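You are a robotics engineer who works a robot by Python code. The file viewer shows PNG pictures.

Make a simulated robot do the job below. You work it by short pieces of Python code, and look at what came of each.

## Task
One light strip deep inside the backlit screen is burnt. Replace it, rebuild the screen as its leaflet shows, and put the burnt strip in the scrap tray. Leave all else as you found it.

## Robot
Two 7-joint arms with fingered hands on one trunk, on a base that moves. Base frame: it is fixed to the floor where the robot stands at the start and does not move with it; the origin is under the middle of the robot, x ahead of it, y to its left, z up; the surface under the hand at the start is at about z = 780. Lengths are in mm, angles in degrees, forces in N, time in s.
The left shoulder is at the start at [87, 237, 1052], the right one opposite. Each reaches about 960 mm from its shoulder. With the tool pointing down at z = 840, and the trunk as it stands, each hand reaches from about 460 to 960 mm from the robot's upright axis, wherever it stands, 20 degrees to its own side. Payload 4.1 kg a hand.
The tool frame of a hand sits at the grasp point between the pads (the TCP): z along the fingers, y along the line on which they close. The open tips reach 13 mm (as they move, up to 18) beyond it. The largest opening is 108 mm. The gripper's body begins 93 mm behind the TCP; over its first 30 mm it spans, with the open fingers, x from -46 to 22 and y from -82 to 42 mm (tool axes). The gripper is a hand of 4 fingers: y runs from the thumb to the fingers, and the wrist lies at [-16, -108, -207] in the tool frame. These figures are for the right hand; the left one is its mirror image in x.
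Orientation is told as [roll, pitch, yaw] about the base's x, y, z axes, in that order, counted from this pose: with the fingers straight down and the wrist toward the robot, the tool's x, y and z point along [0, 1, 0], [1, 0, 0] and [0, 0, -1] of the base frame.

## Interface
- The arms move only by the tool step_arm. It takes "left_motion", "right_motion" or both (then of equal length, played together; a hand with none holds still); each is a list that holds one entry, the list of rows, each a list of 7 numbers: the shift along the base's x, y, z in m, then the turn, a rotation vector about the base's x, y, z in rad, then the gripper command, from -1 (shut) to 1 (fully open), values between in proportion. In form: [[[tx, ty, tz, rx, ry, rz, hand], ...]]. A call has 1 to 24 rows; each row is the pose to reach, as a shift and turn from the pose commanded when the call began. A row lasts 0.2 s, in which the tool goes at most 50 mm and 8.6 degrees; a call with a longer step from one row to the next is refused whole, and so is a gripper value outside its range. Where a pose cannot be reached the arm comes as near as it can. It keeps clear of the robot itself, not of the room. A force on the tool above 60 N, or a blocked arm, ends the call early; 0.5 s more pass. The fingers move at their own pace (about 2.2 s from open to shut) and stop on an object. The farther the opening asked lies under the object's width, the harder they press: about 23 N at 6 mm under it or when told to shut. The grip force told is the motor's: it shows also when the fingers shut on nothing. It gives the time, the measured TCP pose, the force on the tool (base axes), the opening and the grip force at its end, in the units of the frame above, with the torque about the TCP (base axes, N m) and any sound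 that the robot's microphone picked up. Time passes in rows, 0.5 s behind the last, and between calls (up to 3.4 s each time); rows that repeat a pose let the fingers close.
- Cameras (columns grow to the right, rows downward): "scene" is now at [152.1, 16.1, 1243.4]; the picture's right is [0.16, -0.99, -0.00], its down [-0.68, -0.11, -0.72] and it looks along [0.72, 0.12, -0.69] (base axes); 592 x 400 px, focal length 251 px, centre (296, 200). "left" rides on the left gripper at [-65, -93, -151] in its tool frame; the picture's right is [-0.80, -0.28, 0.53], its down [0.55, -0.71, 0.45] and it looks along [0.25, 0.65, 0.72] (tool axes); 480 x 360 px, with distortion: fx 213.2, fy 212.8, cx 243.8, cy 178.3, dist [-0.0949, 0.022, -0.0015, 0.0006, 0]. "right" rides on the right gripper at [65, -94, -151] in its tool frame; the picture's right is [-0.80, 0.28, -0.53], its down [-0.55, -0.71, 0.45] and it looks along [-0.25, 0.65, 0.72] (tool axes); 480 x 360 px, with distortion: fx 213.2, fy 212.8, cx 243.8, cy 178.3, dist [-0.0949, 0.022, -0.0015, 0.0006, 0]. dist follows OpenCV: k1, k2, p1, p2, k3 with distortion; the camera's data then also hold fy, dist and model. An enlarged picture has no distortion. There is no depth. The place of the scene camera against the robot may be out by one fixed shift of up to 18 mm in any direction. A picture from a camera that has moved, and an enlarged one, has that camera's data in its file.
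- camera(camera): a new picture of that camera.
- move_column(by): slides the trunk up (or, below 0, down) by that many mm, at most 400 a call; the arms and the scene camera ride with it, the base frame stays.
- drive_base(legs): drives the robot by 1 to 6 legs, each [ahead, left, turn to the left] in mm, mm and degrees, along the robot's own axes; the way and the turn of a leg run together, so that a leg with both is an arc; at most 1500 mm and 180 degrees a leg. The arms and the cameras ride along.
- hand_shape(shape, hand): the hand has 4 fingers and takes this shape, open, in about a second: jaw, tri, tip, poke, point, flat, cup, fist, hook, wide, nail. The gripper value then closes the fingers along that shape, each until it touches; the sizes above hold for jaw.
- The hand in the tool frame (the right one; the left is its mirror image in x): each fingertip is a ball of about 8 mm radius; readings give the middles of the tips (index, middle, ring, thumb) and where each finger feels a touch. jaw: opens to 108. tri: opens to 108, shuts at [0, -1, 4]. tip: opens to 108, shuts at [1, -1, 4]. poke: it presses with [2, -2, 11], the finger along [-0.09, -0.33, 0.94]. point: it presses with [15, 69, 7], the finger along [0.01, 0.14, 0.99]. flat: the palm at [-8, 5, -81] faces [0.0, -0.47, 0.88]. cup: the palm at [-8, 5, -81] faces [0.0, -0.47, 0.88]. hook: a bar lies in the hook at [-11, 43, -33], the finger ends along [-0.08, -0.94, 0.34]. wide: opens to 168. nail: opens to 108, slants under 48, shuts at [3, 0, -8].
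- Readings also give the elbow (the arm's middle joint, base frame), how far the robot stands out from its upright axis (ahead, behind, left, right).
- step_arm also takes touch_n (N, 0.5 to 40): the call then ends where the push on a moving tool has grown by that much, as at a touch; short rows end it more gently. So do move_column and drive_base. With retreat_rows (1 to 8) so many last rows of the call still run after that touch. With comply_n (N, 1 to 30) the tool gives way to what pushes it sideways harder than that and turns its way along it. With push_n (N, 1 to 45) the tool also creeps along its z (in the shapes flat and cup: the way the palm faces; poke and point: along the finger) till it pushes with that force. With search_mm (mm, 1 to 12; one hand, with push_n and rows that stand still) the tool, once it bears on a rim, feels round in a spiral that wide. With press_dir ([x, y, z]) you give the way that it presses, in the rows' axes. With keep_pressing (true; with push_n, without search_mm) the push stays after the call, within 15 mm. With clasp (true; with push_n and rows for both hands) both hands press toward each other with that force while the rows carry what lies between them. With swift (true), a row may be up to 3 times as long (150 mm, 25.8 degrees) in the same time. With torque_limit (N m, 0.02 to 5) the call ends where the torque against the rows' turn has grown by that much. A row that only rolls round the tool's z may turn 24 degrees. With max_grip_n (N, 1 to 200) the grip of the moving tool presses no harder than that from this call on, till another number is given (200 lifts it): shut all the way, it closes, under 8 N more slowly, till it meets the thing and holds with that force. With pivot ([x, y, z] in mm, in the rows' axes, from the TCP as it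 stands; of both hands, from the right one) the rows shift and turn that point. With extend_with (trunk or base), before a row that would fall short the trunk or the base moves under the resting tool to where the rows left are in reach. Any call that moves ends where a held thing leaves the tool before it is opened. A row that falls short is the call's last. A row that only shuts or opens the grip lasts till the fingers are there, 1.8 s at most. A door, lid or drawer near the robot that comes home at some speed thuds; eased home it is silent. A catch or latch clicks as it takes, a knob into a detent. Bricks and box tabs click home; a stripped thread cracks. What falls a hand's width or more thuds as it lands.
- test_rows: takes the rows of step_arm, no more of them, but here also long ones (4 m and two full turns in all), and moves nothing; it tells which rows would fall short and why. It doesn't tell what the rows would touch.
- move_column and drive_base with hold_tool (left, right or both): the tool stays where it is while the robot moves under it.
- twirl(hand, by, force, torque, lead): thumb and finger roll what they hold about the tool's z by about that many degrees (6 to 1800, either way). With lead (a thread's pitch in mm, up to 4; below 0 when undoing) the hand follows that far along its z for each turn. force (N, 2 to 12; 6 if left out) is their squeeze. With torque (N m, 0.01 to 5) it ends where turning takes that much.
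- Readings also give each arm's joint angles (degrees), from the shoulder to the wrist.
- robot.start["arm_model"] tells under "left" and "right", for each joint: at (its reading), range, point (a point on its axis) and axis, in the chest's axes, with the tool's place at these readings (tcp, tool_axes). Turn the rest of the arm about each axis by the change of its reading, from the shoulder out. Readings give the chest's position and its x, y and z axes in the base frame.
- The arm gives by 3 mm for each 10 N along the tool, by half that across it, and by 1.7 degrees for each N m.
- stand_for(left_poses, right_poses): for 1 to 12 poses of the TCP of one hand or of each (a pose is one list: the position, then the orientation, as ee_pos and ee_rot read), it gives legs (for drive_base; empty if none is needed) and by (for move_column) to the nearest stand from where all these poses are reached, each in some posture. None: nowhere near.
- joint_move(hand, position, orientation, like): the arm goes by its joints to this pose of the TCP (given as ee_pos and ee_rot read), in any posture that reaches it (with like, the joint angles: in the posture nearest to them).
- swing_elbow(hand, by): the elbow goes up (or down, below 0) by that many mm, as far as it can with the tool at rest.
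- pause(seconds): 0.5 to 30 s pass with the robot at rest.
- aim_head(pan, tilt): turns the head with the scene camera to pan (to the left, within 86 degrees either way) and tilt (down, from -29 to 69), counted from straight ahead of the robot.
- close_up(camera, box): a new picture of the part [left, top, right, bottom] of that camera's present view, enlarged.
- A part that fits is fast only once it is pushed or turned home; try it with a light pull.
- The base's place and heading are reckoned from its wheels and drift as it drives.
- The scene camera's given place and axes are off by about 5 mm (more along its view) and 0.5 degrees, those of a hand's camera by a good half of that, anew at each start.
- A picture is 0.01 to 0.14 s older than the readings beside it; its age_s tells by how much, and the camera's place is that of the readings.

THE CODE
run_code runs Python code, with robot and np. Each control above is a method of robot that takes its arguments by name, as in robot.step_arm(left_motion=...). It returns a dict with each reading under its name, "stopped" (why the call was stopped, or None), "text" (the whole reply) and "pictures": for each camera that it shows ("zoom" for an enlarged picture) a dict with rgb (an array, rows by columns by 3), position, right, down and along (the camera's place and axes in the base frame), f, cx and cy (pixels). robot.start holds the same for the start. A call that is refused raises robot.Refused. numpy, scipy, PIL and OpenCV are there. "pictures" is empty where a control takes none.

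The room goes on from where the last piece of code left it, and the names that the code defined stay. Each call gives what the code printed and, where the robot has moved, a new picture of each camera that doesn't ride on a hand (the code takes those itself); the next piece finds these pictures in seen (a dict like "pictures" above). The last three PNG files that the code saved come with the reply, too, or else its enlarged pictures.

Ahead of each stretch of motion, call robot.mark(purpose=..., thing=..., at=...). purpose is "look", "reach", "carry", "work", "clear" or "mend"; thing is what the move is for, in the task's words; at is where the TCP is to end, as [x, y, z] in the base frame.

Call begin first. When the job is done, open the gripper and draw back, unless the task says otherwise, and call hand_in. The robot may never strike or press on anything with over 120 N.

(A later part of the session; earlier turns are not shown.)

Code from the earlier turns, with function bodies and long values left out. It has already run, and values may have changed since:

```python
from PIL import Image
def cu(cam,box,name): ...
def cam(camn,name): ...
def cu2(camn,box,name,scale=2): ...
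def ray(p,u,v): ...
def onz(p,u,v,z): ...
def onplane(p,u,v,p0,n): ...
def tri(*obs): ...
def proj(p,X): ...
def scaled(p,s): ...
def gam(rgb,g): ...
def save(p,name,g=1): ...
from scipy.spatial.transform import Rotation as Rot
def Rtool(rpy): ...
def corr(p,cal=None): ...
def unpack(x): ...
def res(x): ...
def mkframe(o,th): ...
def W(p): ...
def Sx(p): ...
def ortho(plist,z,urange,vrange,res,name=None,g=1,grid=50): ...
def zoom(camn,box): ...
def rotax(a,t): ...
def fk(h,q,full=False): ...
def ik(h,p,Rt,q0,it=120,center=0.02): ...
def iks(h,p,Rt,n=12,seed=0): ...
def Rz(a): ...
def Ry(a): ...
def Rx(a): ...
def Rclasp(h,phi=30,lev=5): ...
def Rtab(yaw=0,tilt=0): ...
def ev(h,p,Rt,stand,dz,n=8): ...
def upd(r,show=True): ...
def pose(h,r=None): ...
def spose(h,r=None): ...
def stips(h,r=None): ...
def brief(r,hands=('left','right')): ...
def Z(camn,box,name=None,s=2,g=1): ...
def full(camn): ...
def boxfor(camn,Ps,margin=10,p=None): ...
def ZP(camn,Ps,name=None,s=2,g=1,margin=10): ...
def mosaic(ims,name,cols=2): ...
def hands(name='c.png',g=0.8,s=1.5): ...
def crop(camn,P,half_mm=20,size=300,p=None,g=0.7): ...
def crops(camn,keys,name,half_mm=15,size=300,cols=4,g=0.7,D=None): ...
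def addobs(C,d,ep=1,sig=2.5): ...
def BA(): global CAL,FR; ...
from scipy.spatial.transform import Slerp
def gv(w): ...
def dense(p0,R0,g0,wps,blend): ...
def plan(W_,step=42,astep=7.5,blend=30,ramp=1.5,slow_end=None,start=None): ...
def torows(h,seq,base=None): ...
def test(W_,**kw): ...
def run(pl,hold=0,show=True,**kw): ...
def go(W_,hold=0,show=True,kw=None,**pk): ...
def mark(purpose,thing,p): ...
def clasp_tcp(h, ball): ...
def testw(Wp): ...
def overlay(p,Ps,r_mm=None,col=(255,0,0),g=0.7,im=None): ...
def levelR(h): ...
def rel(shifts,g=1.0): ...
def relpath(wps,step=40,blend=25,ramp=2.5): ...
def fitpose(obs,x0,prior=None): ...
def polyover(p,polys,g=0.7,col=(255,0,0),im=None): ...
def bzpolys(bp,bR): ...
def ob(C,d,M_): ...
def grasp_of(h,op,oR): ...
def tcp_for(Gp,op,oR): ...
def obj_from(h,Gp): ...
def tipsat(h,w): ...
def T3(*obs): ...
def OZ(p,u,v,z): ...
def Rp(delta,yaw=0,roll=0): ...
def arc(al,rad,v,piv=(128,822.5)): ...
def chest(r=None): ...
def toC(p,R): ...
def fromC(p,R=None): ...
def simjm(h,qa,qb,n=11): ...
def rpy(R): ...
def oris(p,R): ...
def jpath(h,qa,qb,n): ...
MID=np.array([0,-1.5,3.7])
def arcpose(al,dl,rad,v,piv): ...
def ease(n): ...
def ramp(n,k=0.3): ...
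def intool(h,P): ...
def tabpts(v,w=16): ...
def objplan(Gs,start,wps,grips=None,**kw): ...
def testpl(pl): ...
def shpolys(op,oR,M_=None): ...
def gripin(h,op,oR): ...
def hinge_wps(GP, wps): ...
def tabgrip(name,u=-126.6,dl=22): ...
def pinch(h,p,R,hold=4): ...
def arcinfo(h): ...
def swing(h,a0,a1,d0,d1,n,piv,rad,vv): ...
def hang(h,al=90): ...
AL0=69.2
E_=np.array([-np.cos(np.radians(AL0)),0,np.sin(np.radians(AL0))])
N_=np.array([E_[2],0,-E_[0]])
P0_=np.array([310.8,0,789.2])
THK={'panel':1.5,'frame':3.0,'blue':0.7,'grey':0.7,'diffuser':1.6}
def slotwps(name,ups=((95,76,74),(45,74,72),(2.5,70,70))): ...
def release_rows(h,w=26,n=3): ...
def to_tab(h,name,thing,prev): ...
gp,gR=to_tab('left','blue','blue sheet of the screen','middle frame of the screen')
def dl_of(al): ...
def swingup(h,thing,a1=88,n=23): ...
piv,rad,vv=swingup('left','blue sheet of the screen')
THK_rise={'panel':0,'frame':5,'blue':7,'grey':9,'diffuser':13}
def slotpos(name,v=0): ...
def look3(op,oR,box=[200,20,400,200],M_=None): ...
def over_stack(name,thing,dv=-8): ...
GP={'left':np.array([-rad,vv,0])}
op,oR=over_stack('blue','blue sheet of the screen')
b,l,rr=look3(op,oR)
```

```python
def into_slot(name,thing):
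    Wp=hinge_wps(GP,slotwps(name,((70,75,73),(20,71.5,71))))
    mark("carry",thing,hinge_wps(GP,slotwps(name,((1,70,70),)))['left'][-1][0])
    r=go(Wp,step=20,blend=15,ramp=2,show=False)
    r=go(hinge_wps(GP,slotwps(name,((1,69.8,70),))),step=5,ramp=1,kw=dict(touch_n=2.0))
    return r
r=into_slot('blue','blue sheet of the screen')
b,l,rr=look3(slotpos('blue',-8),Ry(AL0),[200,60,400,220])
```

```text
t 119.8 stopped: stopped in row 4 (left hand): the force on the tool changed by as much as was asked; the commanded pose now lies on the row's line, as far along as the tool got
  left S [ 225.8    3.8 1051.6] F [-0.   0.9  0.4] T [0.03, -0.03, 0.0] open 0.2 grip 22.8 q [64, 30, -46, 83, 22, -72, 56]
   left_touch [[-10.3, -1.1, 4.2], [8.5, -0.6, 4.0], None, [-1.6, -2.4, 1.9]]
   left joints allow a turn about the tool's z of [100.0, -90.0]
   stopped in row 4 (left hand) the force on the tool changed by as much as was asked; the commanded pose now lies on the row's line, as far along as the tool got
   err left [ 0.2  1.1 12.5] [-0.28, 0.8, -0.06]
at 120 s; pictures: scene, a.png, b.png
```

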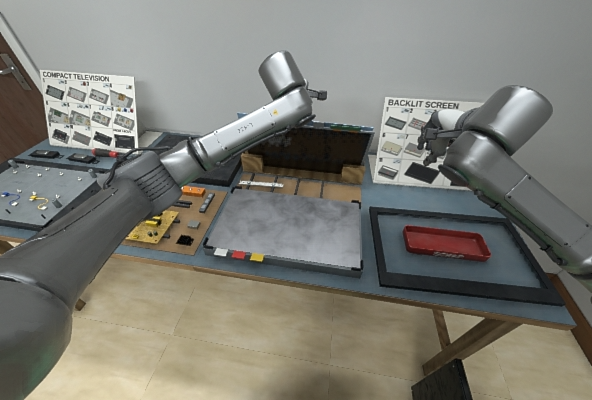

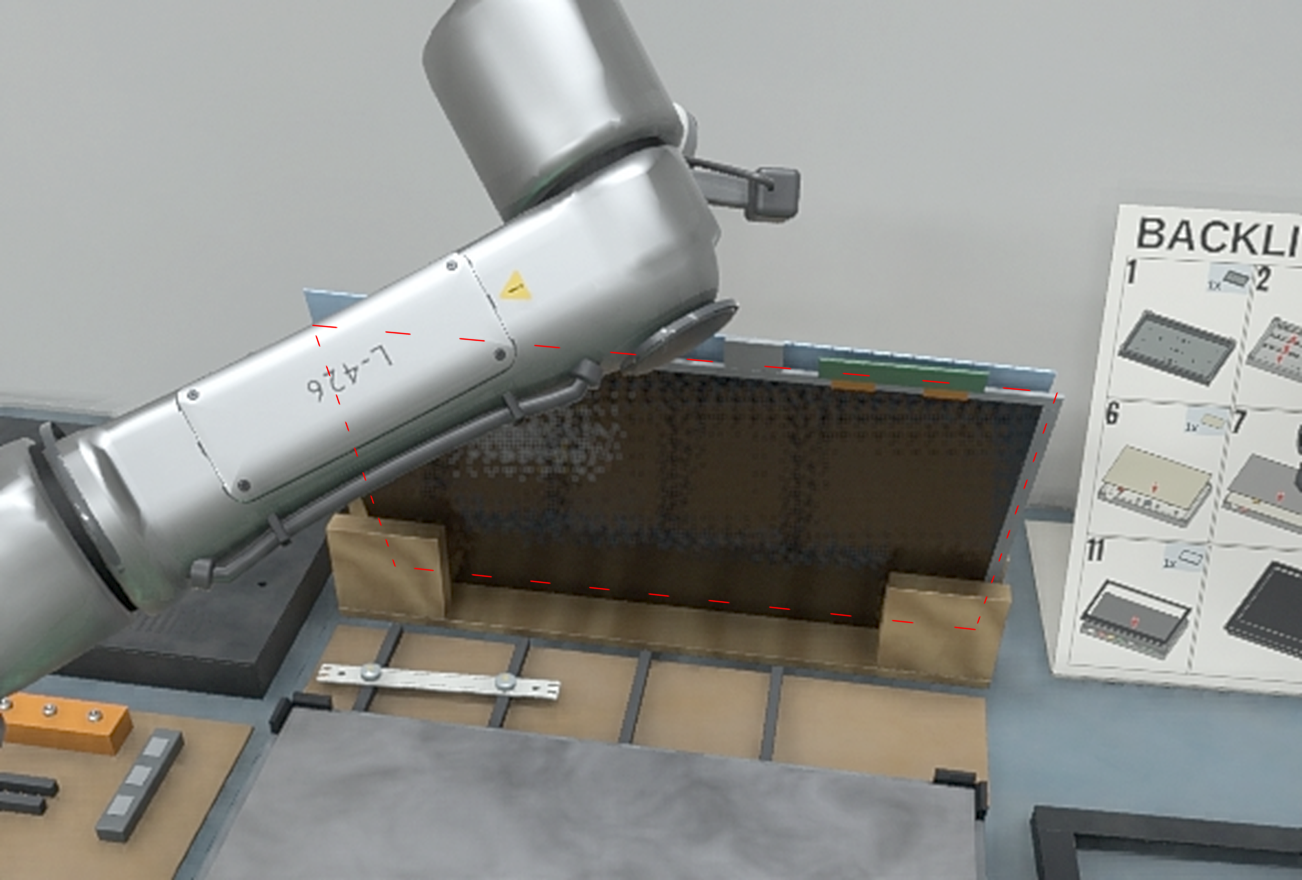

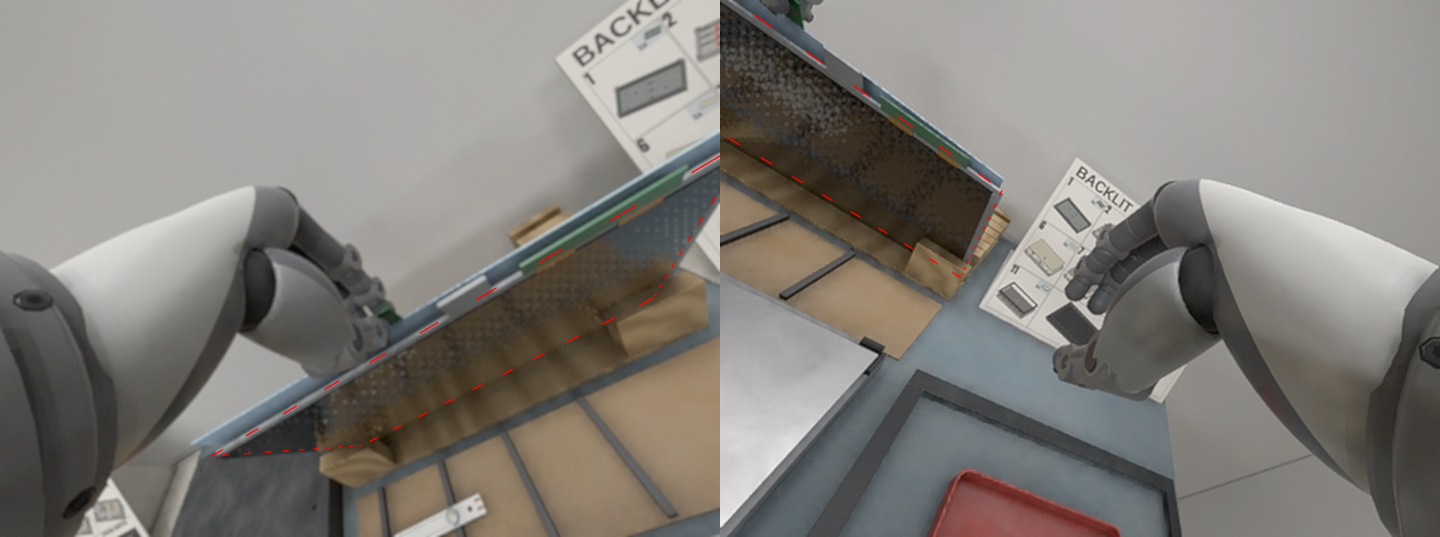

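```python
gp,gR=to_tab('left','grey','grey sheet of the screen','blue sheet of the screen')
op,oR=slotpos('blue',-8),Ry(AL0)
b=Z('scene',[225,100,385,200],None,2.2);Image.fromarray(polyover(b,shpolys(op,oR))).save('b.png')
```

```text
17 rows: every row is in reach
t 126.5 stopped: None
  left S [-125.4   62.   820. ] F [ 0.5 -0.1 -0.7] T [-0.01, 0.0, 0.0] open 20.4 grip 0.1 q [6, 42, -63, 102, -92, -70, 120]
   left joints allow a turn about the tool's z of [270.0, -140.0]
   err left [ 1.2  2.  -0.3] [0.19, -0.1, 0.61]
[[-113.8   53.2  834.4]
 [-115.2   71.   834.9]
 [-183.6   88.3  834.5]
 [-129.5   62.4  801.8]]
at 126 s; pictures: scene, a.png, b.png
```

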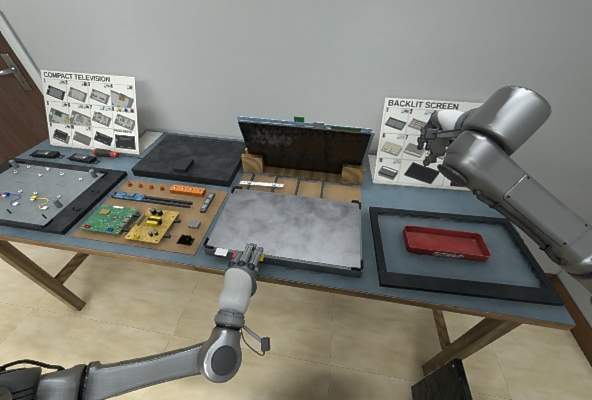

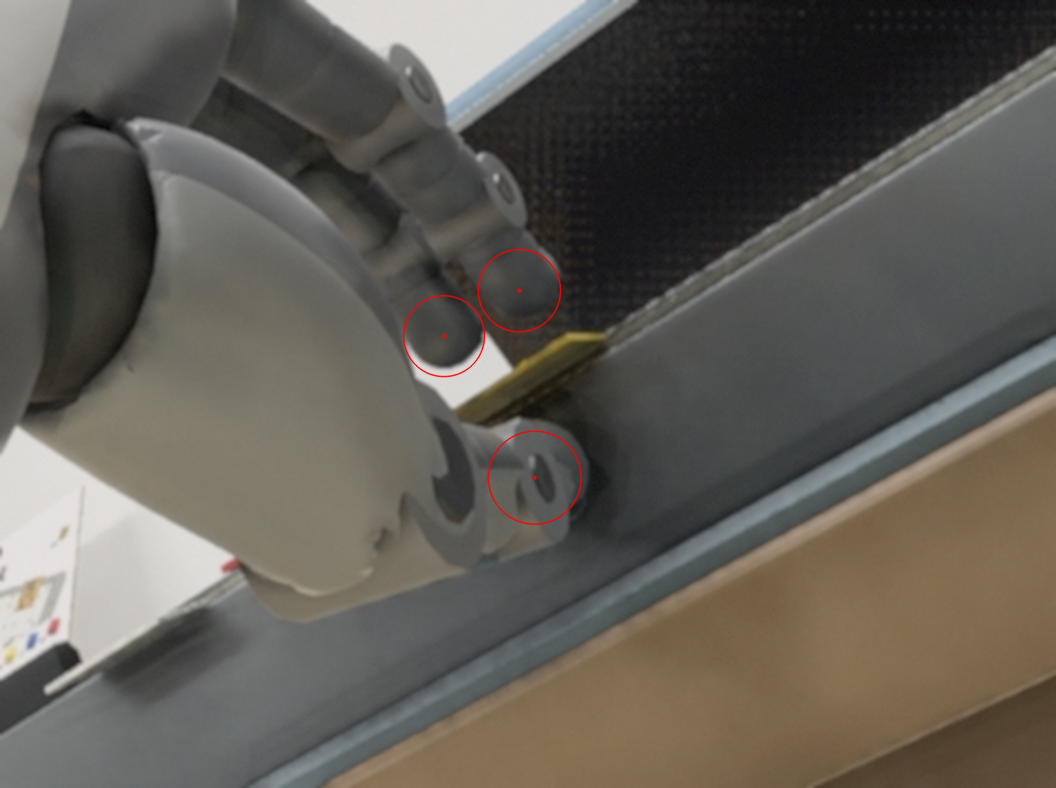

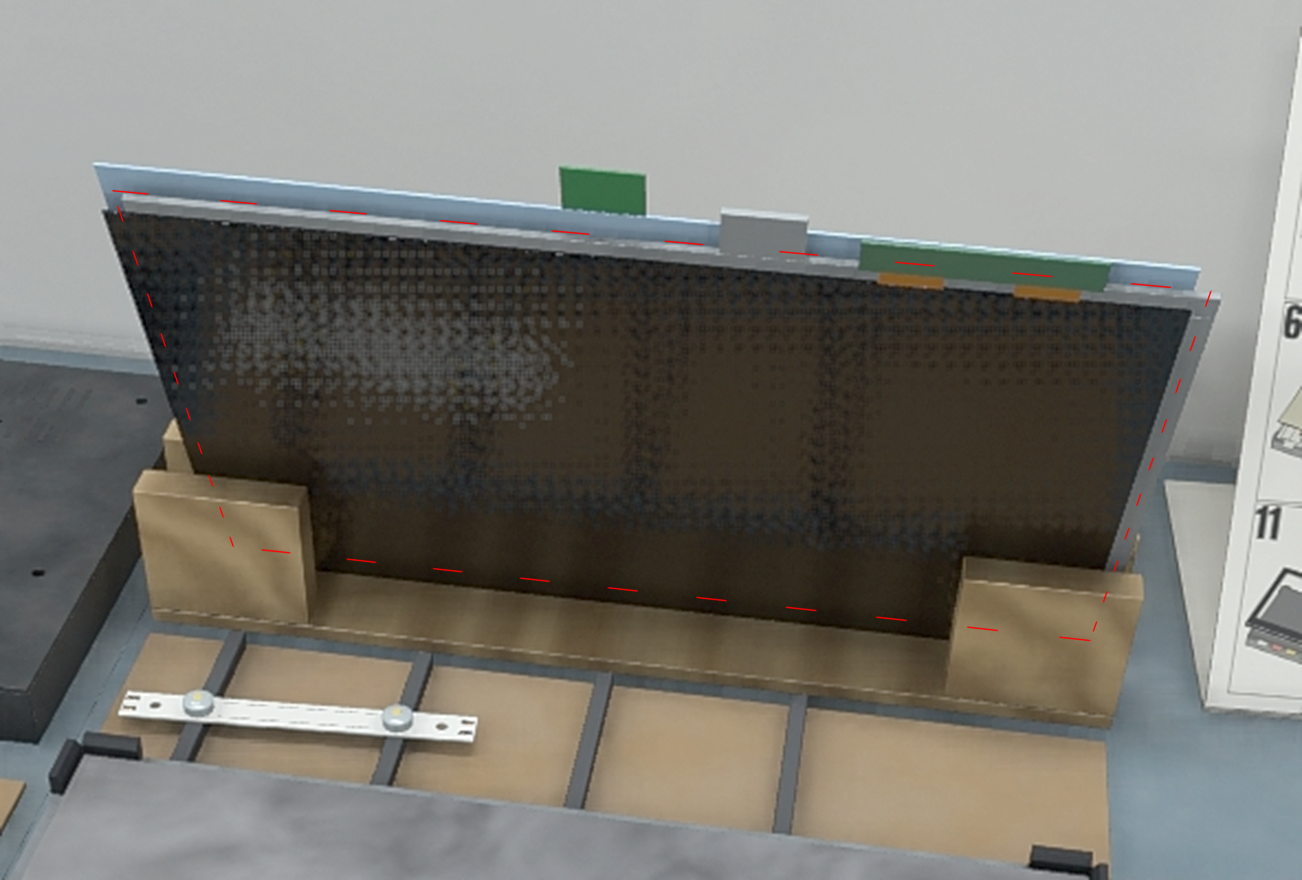

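```python
r=pinch('left',gp,gR)
piv,rad,vv=swingup('left','grey sheet of the screen')
op,oR=np.array([piv[0],0,piv[1]]),Ry(88)
b,l,rr=look3(op,oR,[170,60,400,290])
```

```text
t 128.0 stopped: None
  left S [-126.3   59.7  820.5] F [ 0.1 -0.   1.5] T [0.04, -0.17, -0.01] open 0.0 grip 23.5 q [6, 42, -63, 102, -92, -70, 120]
   left_mean force [-0.56, -0.12, 0.7]
   left_touch [[-7.9, 0.4, 5.7], [1.5, 2.3, 10.9], None, [-1.8, -5.9, 0.2]]
   right_mean force [0.14, -0.05, -0.03]
   left joints allow a turn about the tool's z of [270.0, -140.0]
   err left [ 0.3 -0.3  0.2] [0.19, -0.2, 0.11]
[[-7.1, 3.7, 4.5], [5.9, 4.7, 4.4], [27.0, -8.4, -62.7], [-1.0, -8.6, 3.6]] [[-120.8   52.6  822.2]
 [-120.5   65.6  823.2]
 [-126.2   58.7  811.2]]
(128.4, np.float64(817.733262588175)) 251.86017125502002 59.68662589203591
t 133.3 stopped: None
  left S [ 120.    58.7 1070.9] F [-0.4 -0.5 -0.5] T [0.01, 0.02, -0.03] open 0.0 grip 22.7 q [58, 41, -39, 107, 32, -89, 56]
   left_touch [[-9.8, 0.3, 3.2], [8.4, -0.3, 3.0], None, [-1.3, -1.4, 2.7]]
   left joints allow a turn about the tool's z of [170.0, -120.0]
   err left [-0.3 -1.  -2.5] [-0.49, 0.0, -0.16]
[[-10.1, 4.9, 4.2], [8.8, 3.4, 3.8], [26.5, -4.3, -70.9], [-1.3, -7.6, 2.8]]
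at 133 s; pictures: scene, a.png, b.png
```

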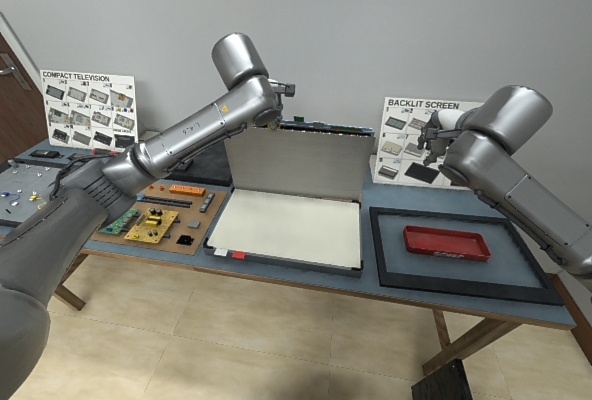

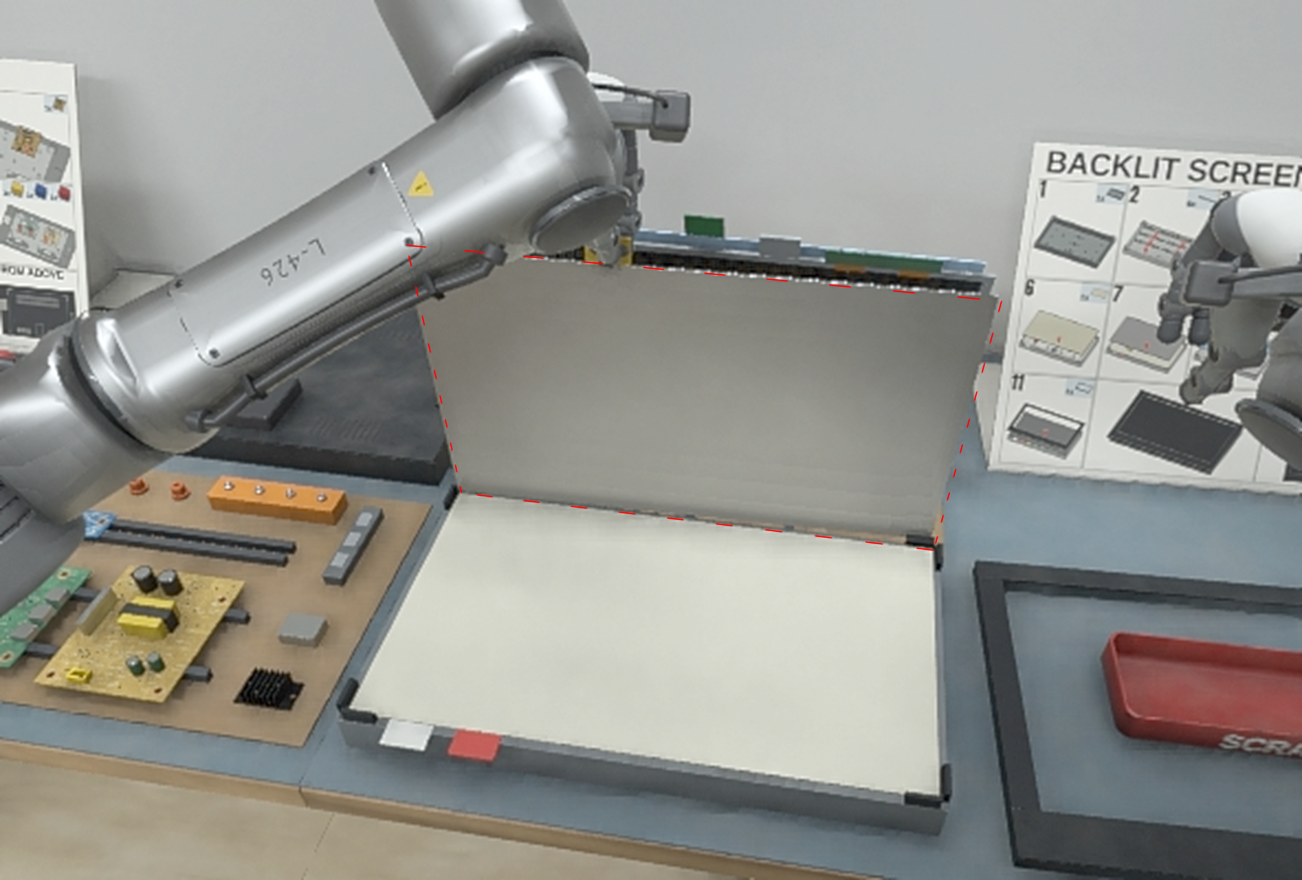

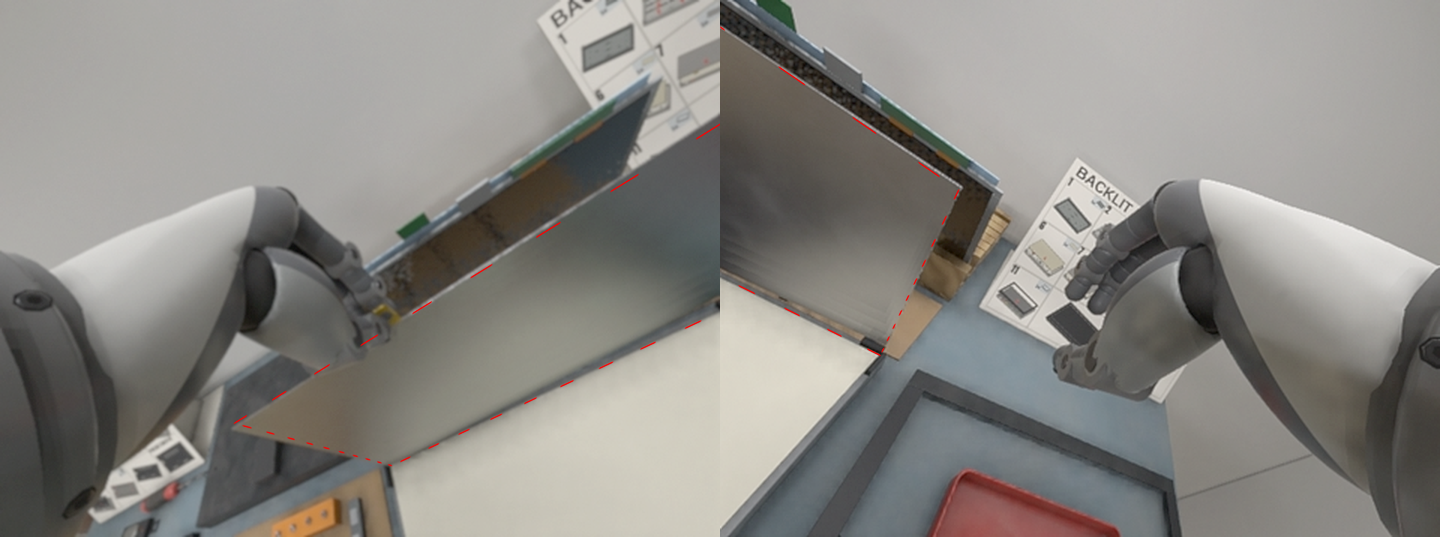

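```python
def over_stack(name,thing,dv=0,top=1092):
    wps=[(130,1010,90,78),(160,top,90,76),(245,top,90,76),(262,1000,88,76)]+slotwps(name,((135,77,75),))
    Wp=hinge_wps(GP,wps)
    for h in Wp: Wp[h]=[(p+[0,dv*min(1,i/2),0],R,g) for i,(p,R,g) in enumerate(Wp[h])]
    pl=plan(Wp,step=32 if len(GP)==1 else 27,blend=45,ramp=4);ok=testpl(pl)
    mark("carry",thing,pl['left'][-1][0])
    if ok: r=run(pl,hold=1)
    for h in GP: GP[h]=GP[h]+[0,dv,0]
    return slotpos(name,dv)+E_*135,Ry(77)
GP={'left':np.array([-rad,vv,0])}
op,oR=over_stack('grey','grey sheet of the screen',0)
b,l,rr=look3(op,oR)
```

```text
21 rows: every row is in reach
t 138.2 stopped: None
  left S [ 209.1   58.9 1176. ] F [-0.5  0.8 -0.4] T [0.06, -0.03, -0.02] open 0.0 grip 22.3 q [73, 37, -38, 85, 36, -84, 46]
   left_touch [[-9.7, -0.9, 3.9], [7.6, -0.9, 4.7], None, [-0.8, -2.2, 1.8]]
   left joints allow a turn about the tool's z of [90.0, -90.0]
   err left [ 0.4 -0.8  0.8] [0.29, 0.3, 0.32]
at 138 s; pictures: scene, a.png, b.png
```

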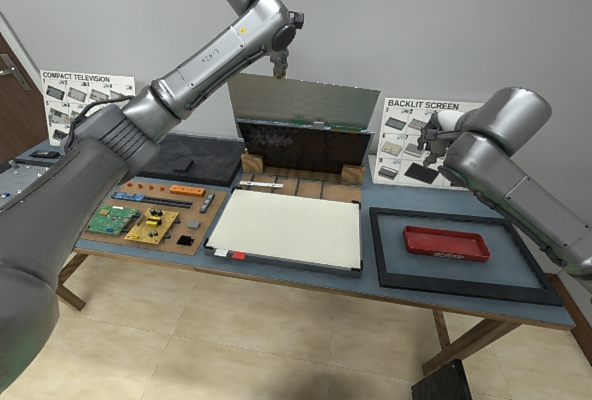

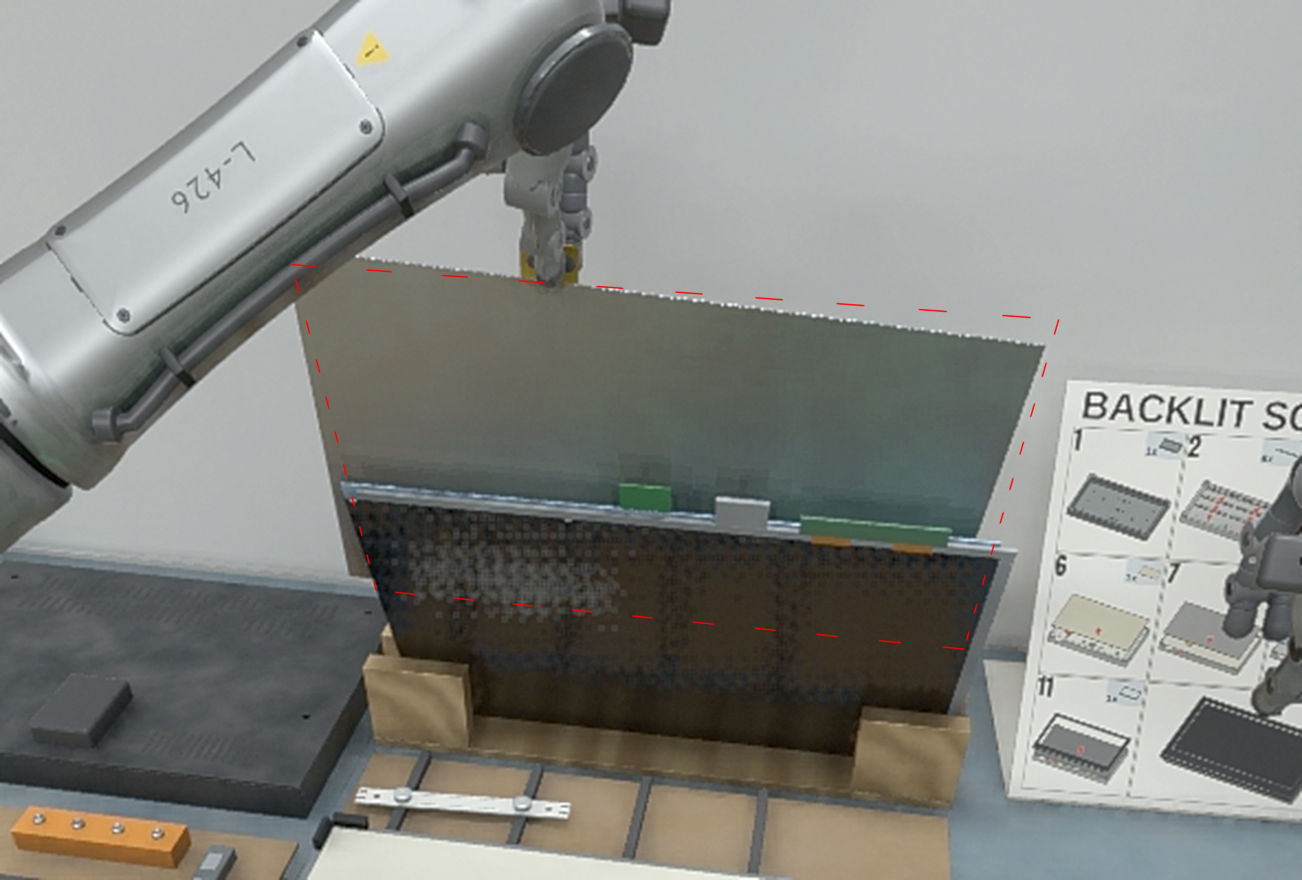

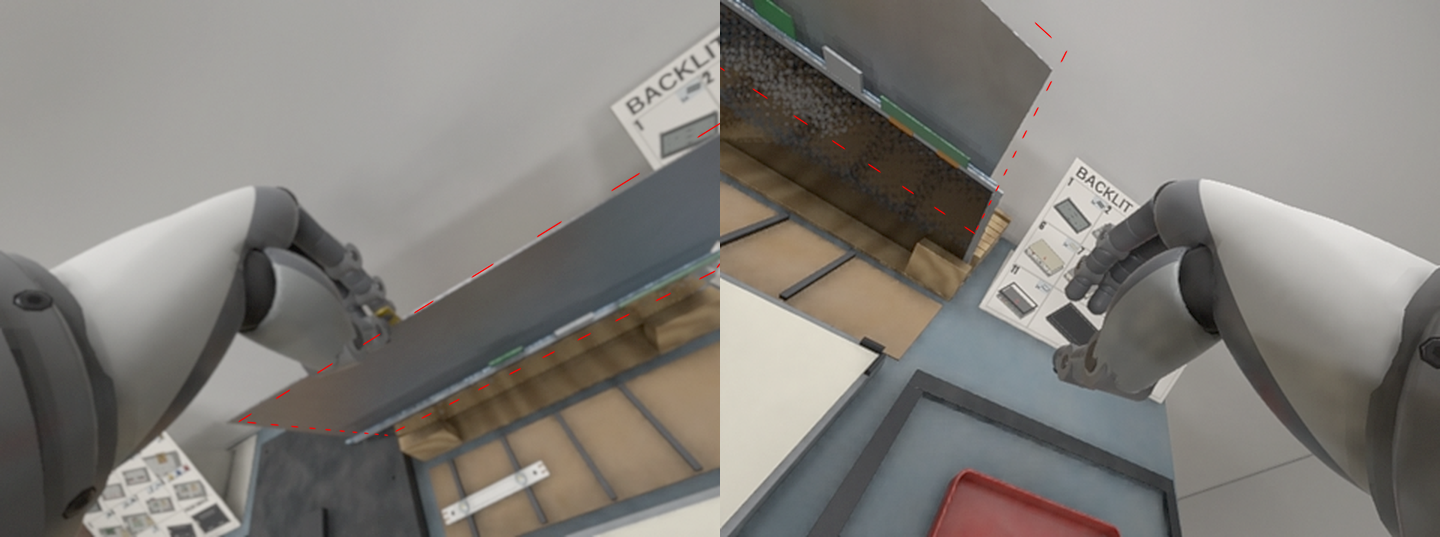

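```python
def into_slot(name,thing,roll=0,s1=20):
    Rr=Rot.from_rotvec(N_*np.radians(roll)).as_matrix()
    def fix(Wp): return {h:[(p+R@MID-Rr@R@MID,Rr@R,g) for p,R,g in w] for h,w in Wp.items()}
    Wp=fix(hinge_wps(GP,slotwps(name,((75,75,73),(s1,71.5,71)))))
    We=fix(hinge_wps(GP,slotwps(name,((1,69.8,70),))))
    mark("carry",thing,We['left'][-1][0])
    r=go(Wp,step=20,blend=15,ramp=2,show=False)
    r=go(We,step=5,ramp=1,kw=dict(touch_n=2.0))
    return r
r=into_slot('grey','grey sheet of the screen',-3.3)
b,l,rr=look3(slotpos('grey',0),Ry(AL0),[200,60,400,220])
```

```text
t 141.8 stopped: stopped in row 5 (left hand): the force on the tool changed by as much as was asked; the commanded pose now lies on the row's line, as far along as the tool got
  left S [ 225.6   59.9 1050.5] F [ 0.4  0.4 -0.6] T [-0.0, -0.04, -0.04] open 0.6 grip 23.1 q [60, 35, -40, 86, 25, -68, 51]
   left_touch [[-8.4, -2.6, 4.0], [11.6, -1.9, 3.6], None, [-1.3, -3.0, 2.4]]
   left joints allow a turn about the tool's z of [100.0, -100.0]
   stopped in row 5 (left hand) the force on the tool changed by as much as was asked; the commanded pose now lies on the row's line, as far along as the tool got
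   err left [-0.  -0.   9.6] [-0.3, 0.4, -0.22]
at 142 s; pictures: scene, a.png, b.png
```

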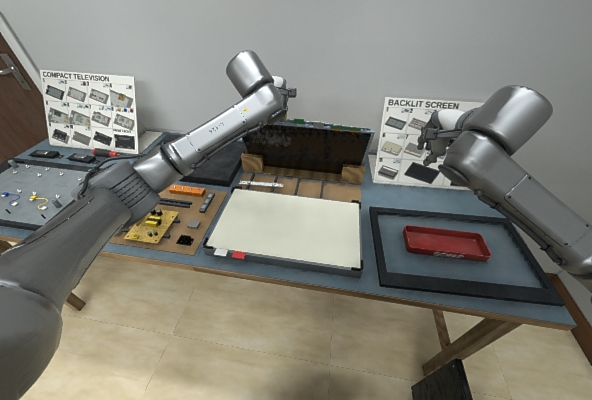

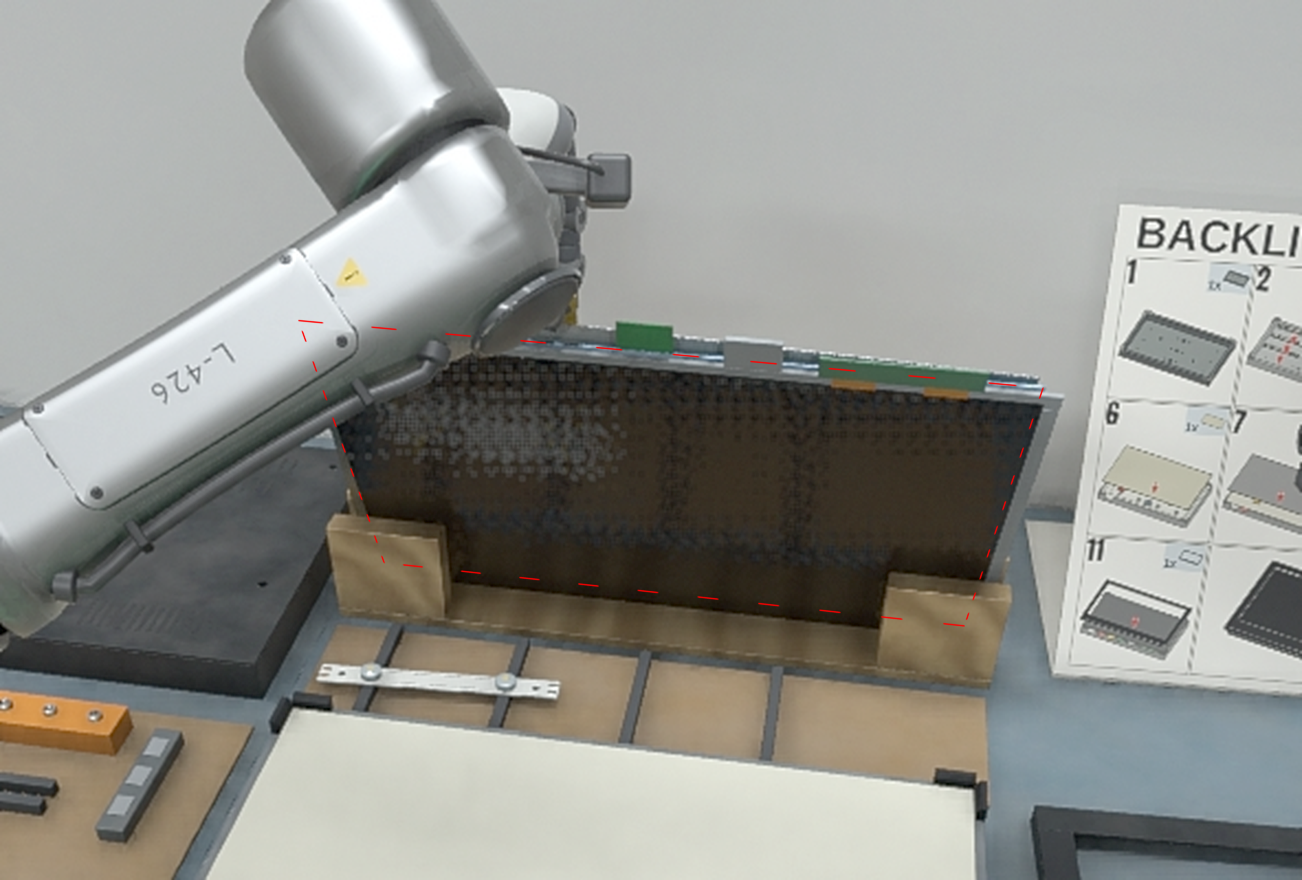

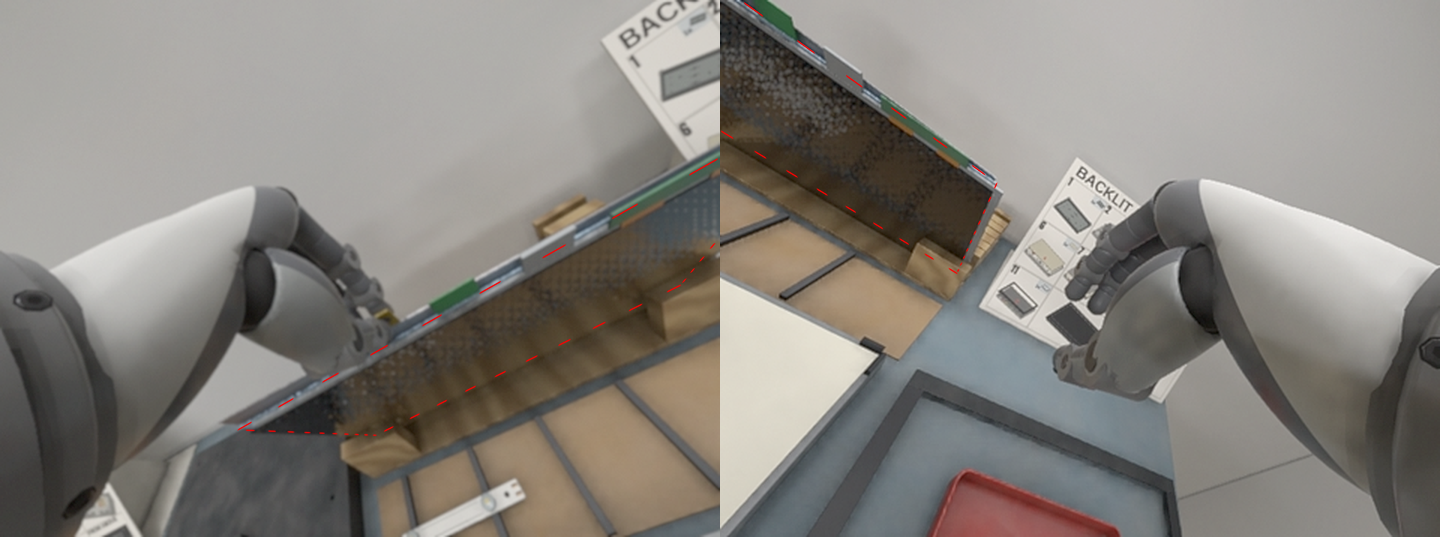

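```python
gp,gR=to_tab('left','diffuser','diffuser plate of the screen','grey sheet of the screen')
op,oR=slotpos('grey',0),Ry(AL0)
b=Z('scene',[225,100,385,200],None,2.2);Image.fromarray(polyover(b,shpolys(op,oR))).save('b.png')
```

```text
17 rows: every row is in reach
t 149.0 stopped: None
  left S [-127.   111.8  818.5] F [ 0.2  0.4 -0.1] T [0.02, 0.03, -0.02] open 20.2 grip 0.0 q [-6, 41, -44, 103, -101, -55, 128]
   left joints allow a turn about the tool's z of [80.0, -120.0]
   err left [-0.4  1.8 -0.5] [0.23, 0.3, 0.2]
[[-115.   102.3  832.8]
 [-116.1  121.7  833. ]
 [-185.3  137.9  834.2]
 [-131.3  113.6  799.5]]
at 149 s; pictures: scene, a.png, b.png
```

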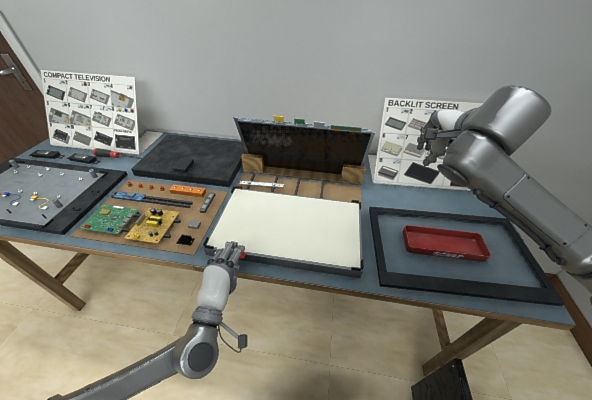

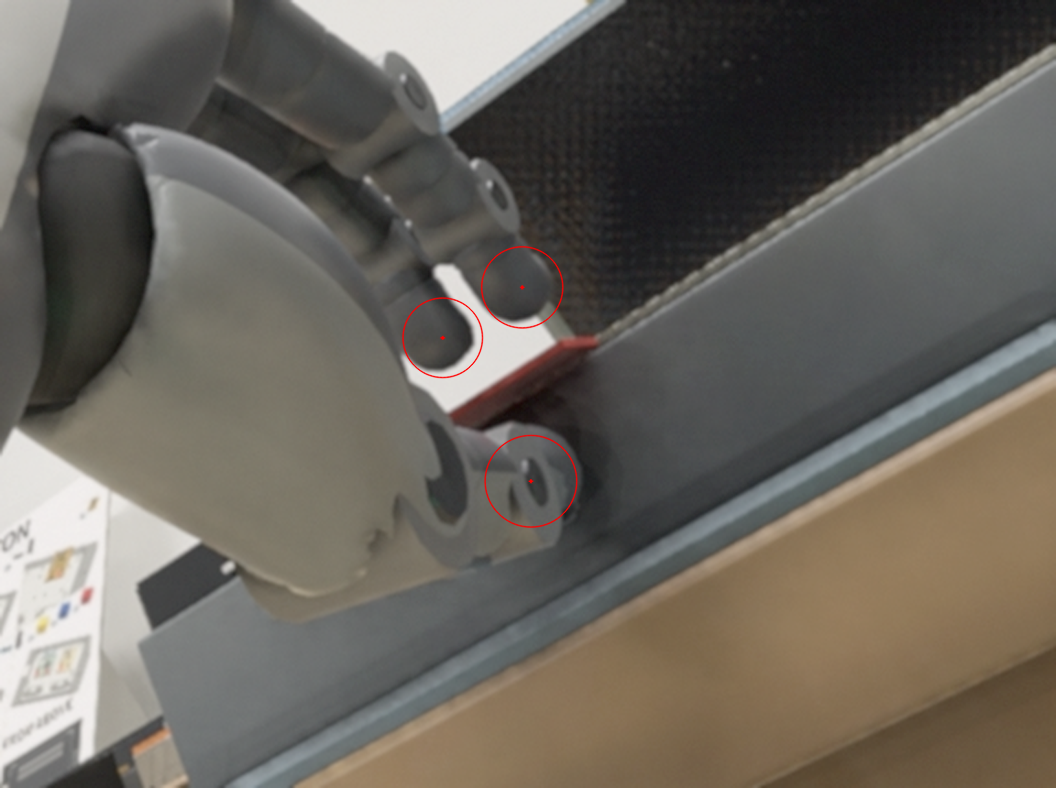

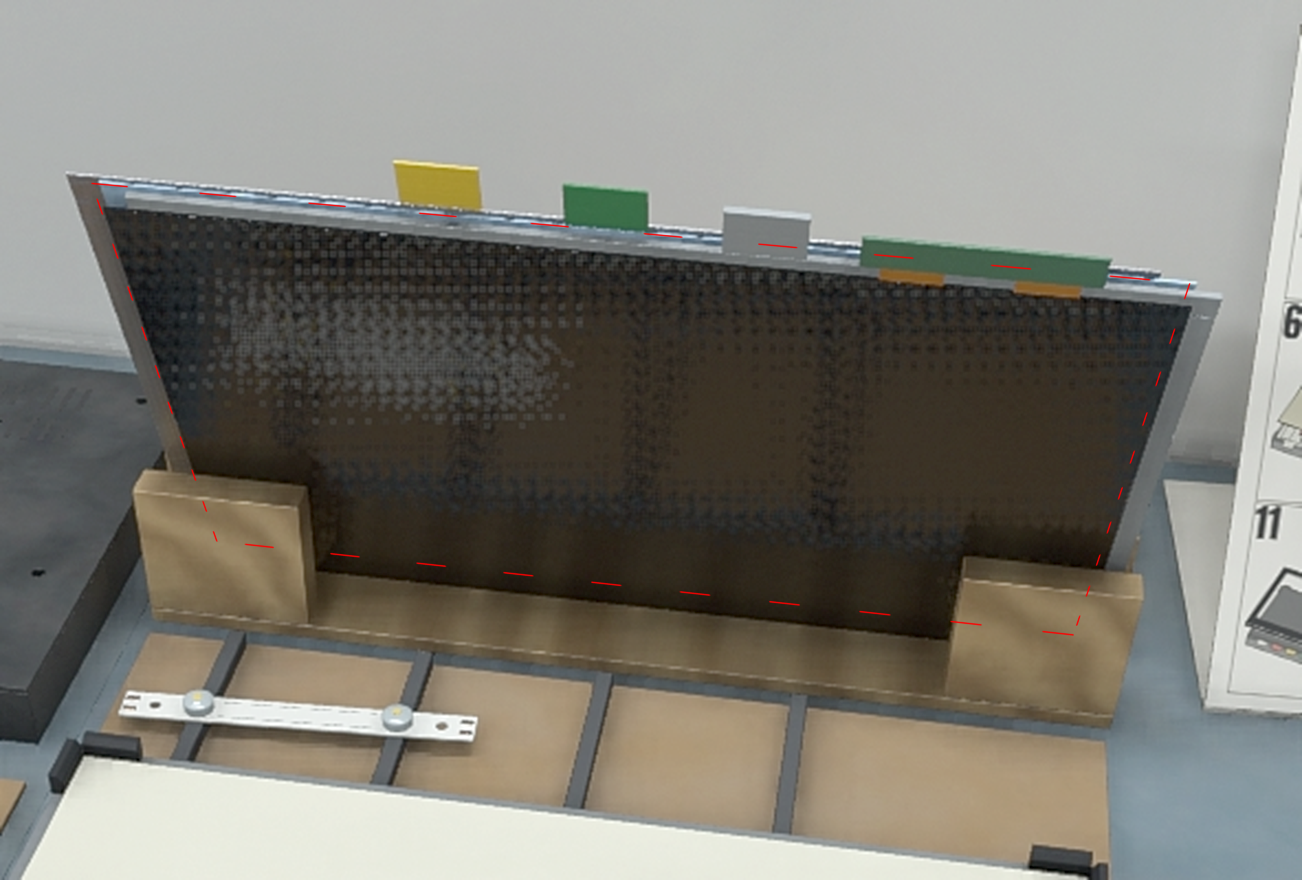

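```python
def swingup2(h,thing,a1,vh,n=23):
    o='right' if h=='left' else 'left'
    piv,rad,vv=arcinfo(h);print(piv,rad,vv)
    seq=[(*arcpose(a1*s,dl_of(a1*s),rad,vv,piv),-1.0) for s in ramp(n,0.22)]
    p0,R0=spose(o);p1,R1=arcpose(a1,dl_of(a1),274,vh,piv);sl=Slerp([0,1],Rot.from_matrix([R0,R1]))
    ss=np.r_[np.zeros(n-12),ramp(12)]
    seq2=[(p0+(p1-p0)*s+[0,0,10*np.sin(np.pi*s)],sl(s).as_matrix(),gv(30)) for s in ss]
    mark("work",thing,seq[-1][0])
    r=run({h:seq,o:seq2},hold=1);print(r[h+'_fingertips'])
    return piv,rad,vv
r=pinch('left',gp,gR)
piv,rad,vv=swingup2('left','diffuser plate of the screen',82,-165)
op,oR=np.array([piv[0],0,piv[1]]),Ry(82)
b,l,rr=look3(op,oR,[170,60,400,290])
```

```text
t 150.5 stopped: None
  left S [-126.6  107.8  819.1] F [-0.4 -0.1 -0.1] T [-0.07, -0.14, -0.03] open 0.8 grip 22.9 q [-6, 41, -45, 103, -102, -55, 130]
   left_mean force [-0.27, -0.02, 0.21]
   left_touch [[-10.6, -0.3, 5.9], [9.2, 1.3, 8.3], None, [-1.6, -5.2, 1.4]]
   right_mean force [0.29, 0.13, -0.18]
   left joints allow a turn about the tool's z of [80.0, -120.0]
   err left [-0.  -2.2  0.1] [-0.26, -0.3, -0.31]
[[-11.4, 4.5, 4.1], [10.0, 4.7, 3.2], [26.3, -7.6, -63.5], [-1.0, -8.5, 2.3]] [[-121.2   96.4  821.8]
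 [-121.8  117.8  822.2]
 [-127.6  106.7  810.4]]
(128.4, np.float64(816.3383402397922)) 252.1178953638307 107.74236435596994
t 156.5 stopped: None
  left S [  95.4  108.6 1069.8] F [-0.8  0.1 -1. ] T [-0.01, 0.03, -0.04] open 0.0 grip 22.9 q [50, 45, -33, 115, 27, -88, 53]
  right S [  90.  -167.  1091.4] F [ 0.  -0.6  0.4] T [-0.01, -0.01, -0.06] open 27.3 grip 0.1 q [62, 28, -44, 109, 20, -99, 63]
   left_touch [[-9.4, -1.4, 3.0], [10.6, 0.8, 2.3], None, [-1.3, -1.9, 2.9]]
   left joints allow a turn about the tool's z of [230.0, -40.0]
   right joints allow a turn about the tool's z of [30.0, -240.0]
   err left [ 1.7  0.9 -0.2] [0.1, -0.1, -0.23]
   err right [-0.6 -2.  -0.2] [0.1, -0.1, 0.07]
[[-10.2, 3.3, 3.9], [10.1, 6.1, 4.0], [26.9, -4.1, -71.3], [-0.8, -6.8, 1.6]]
at 157 s; pictures: scene, a.png, b.png
```

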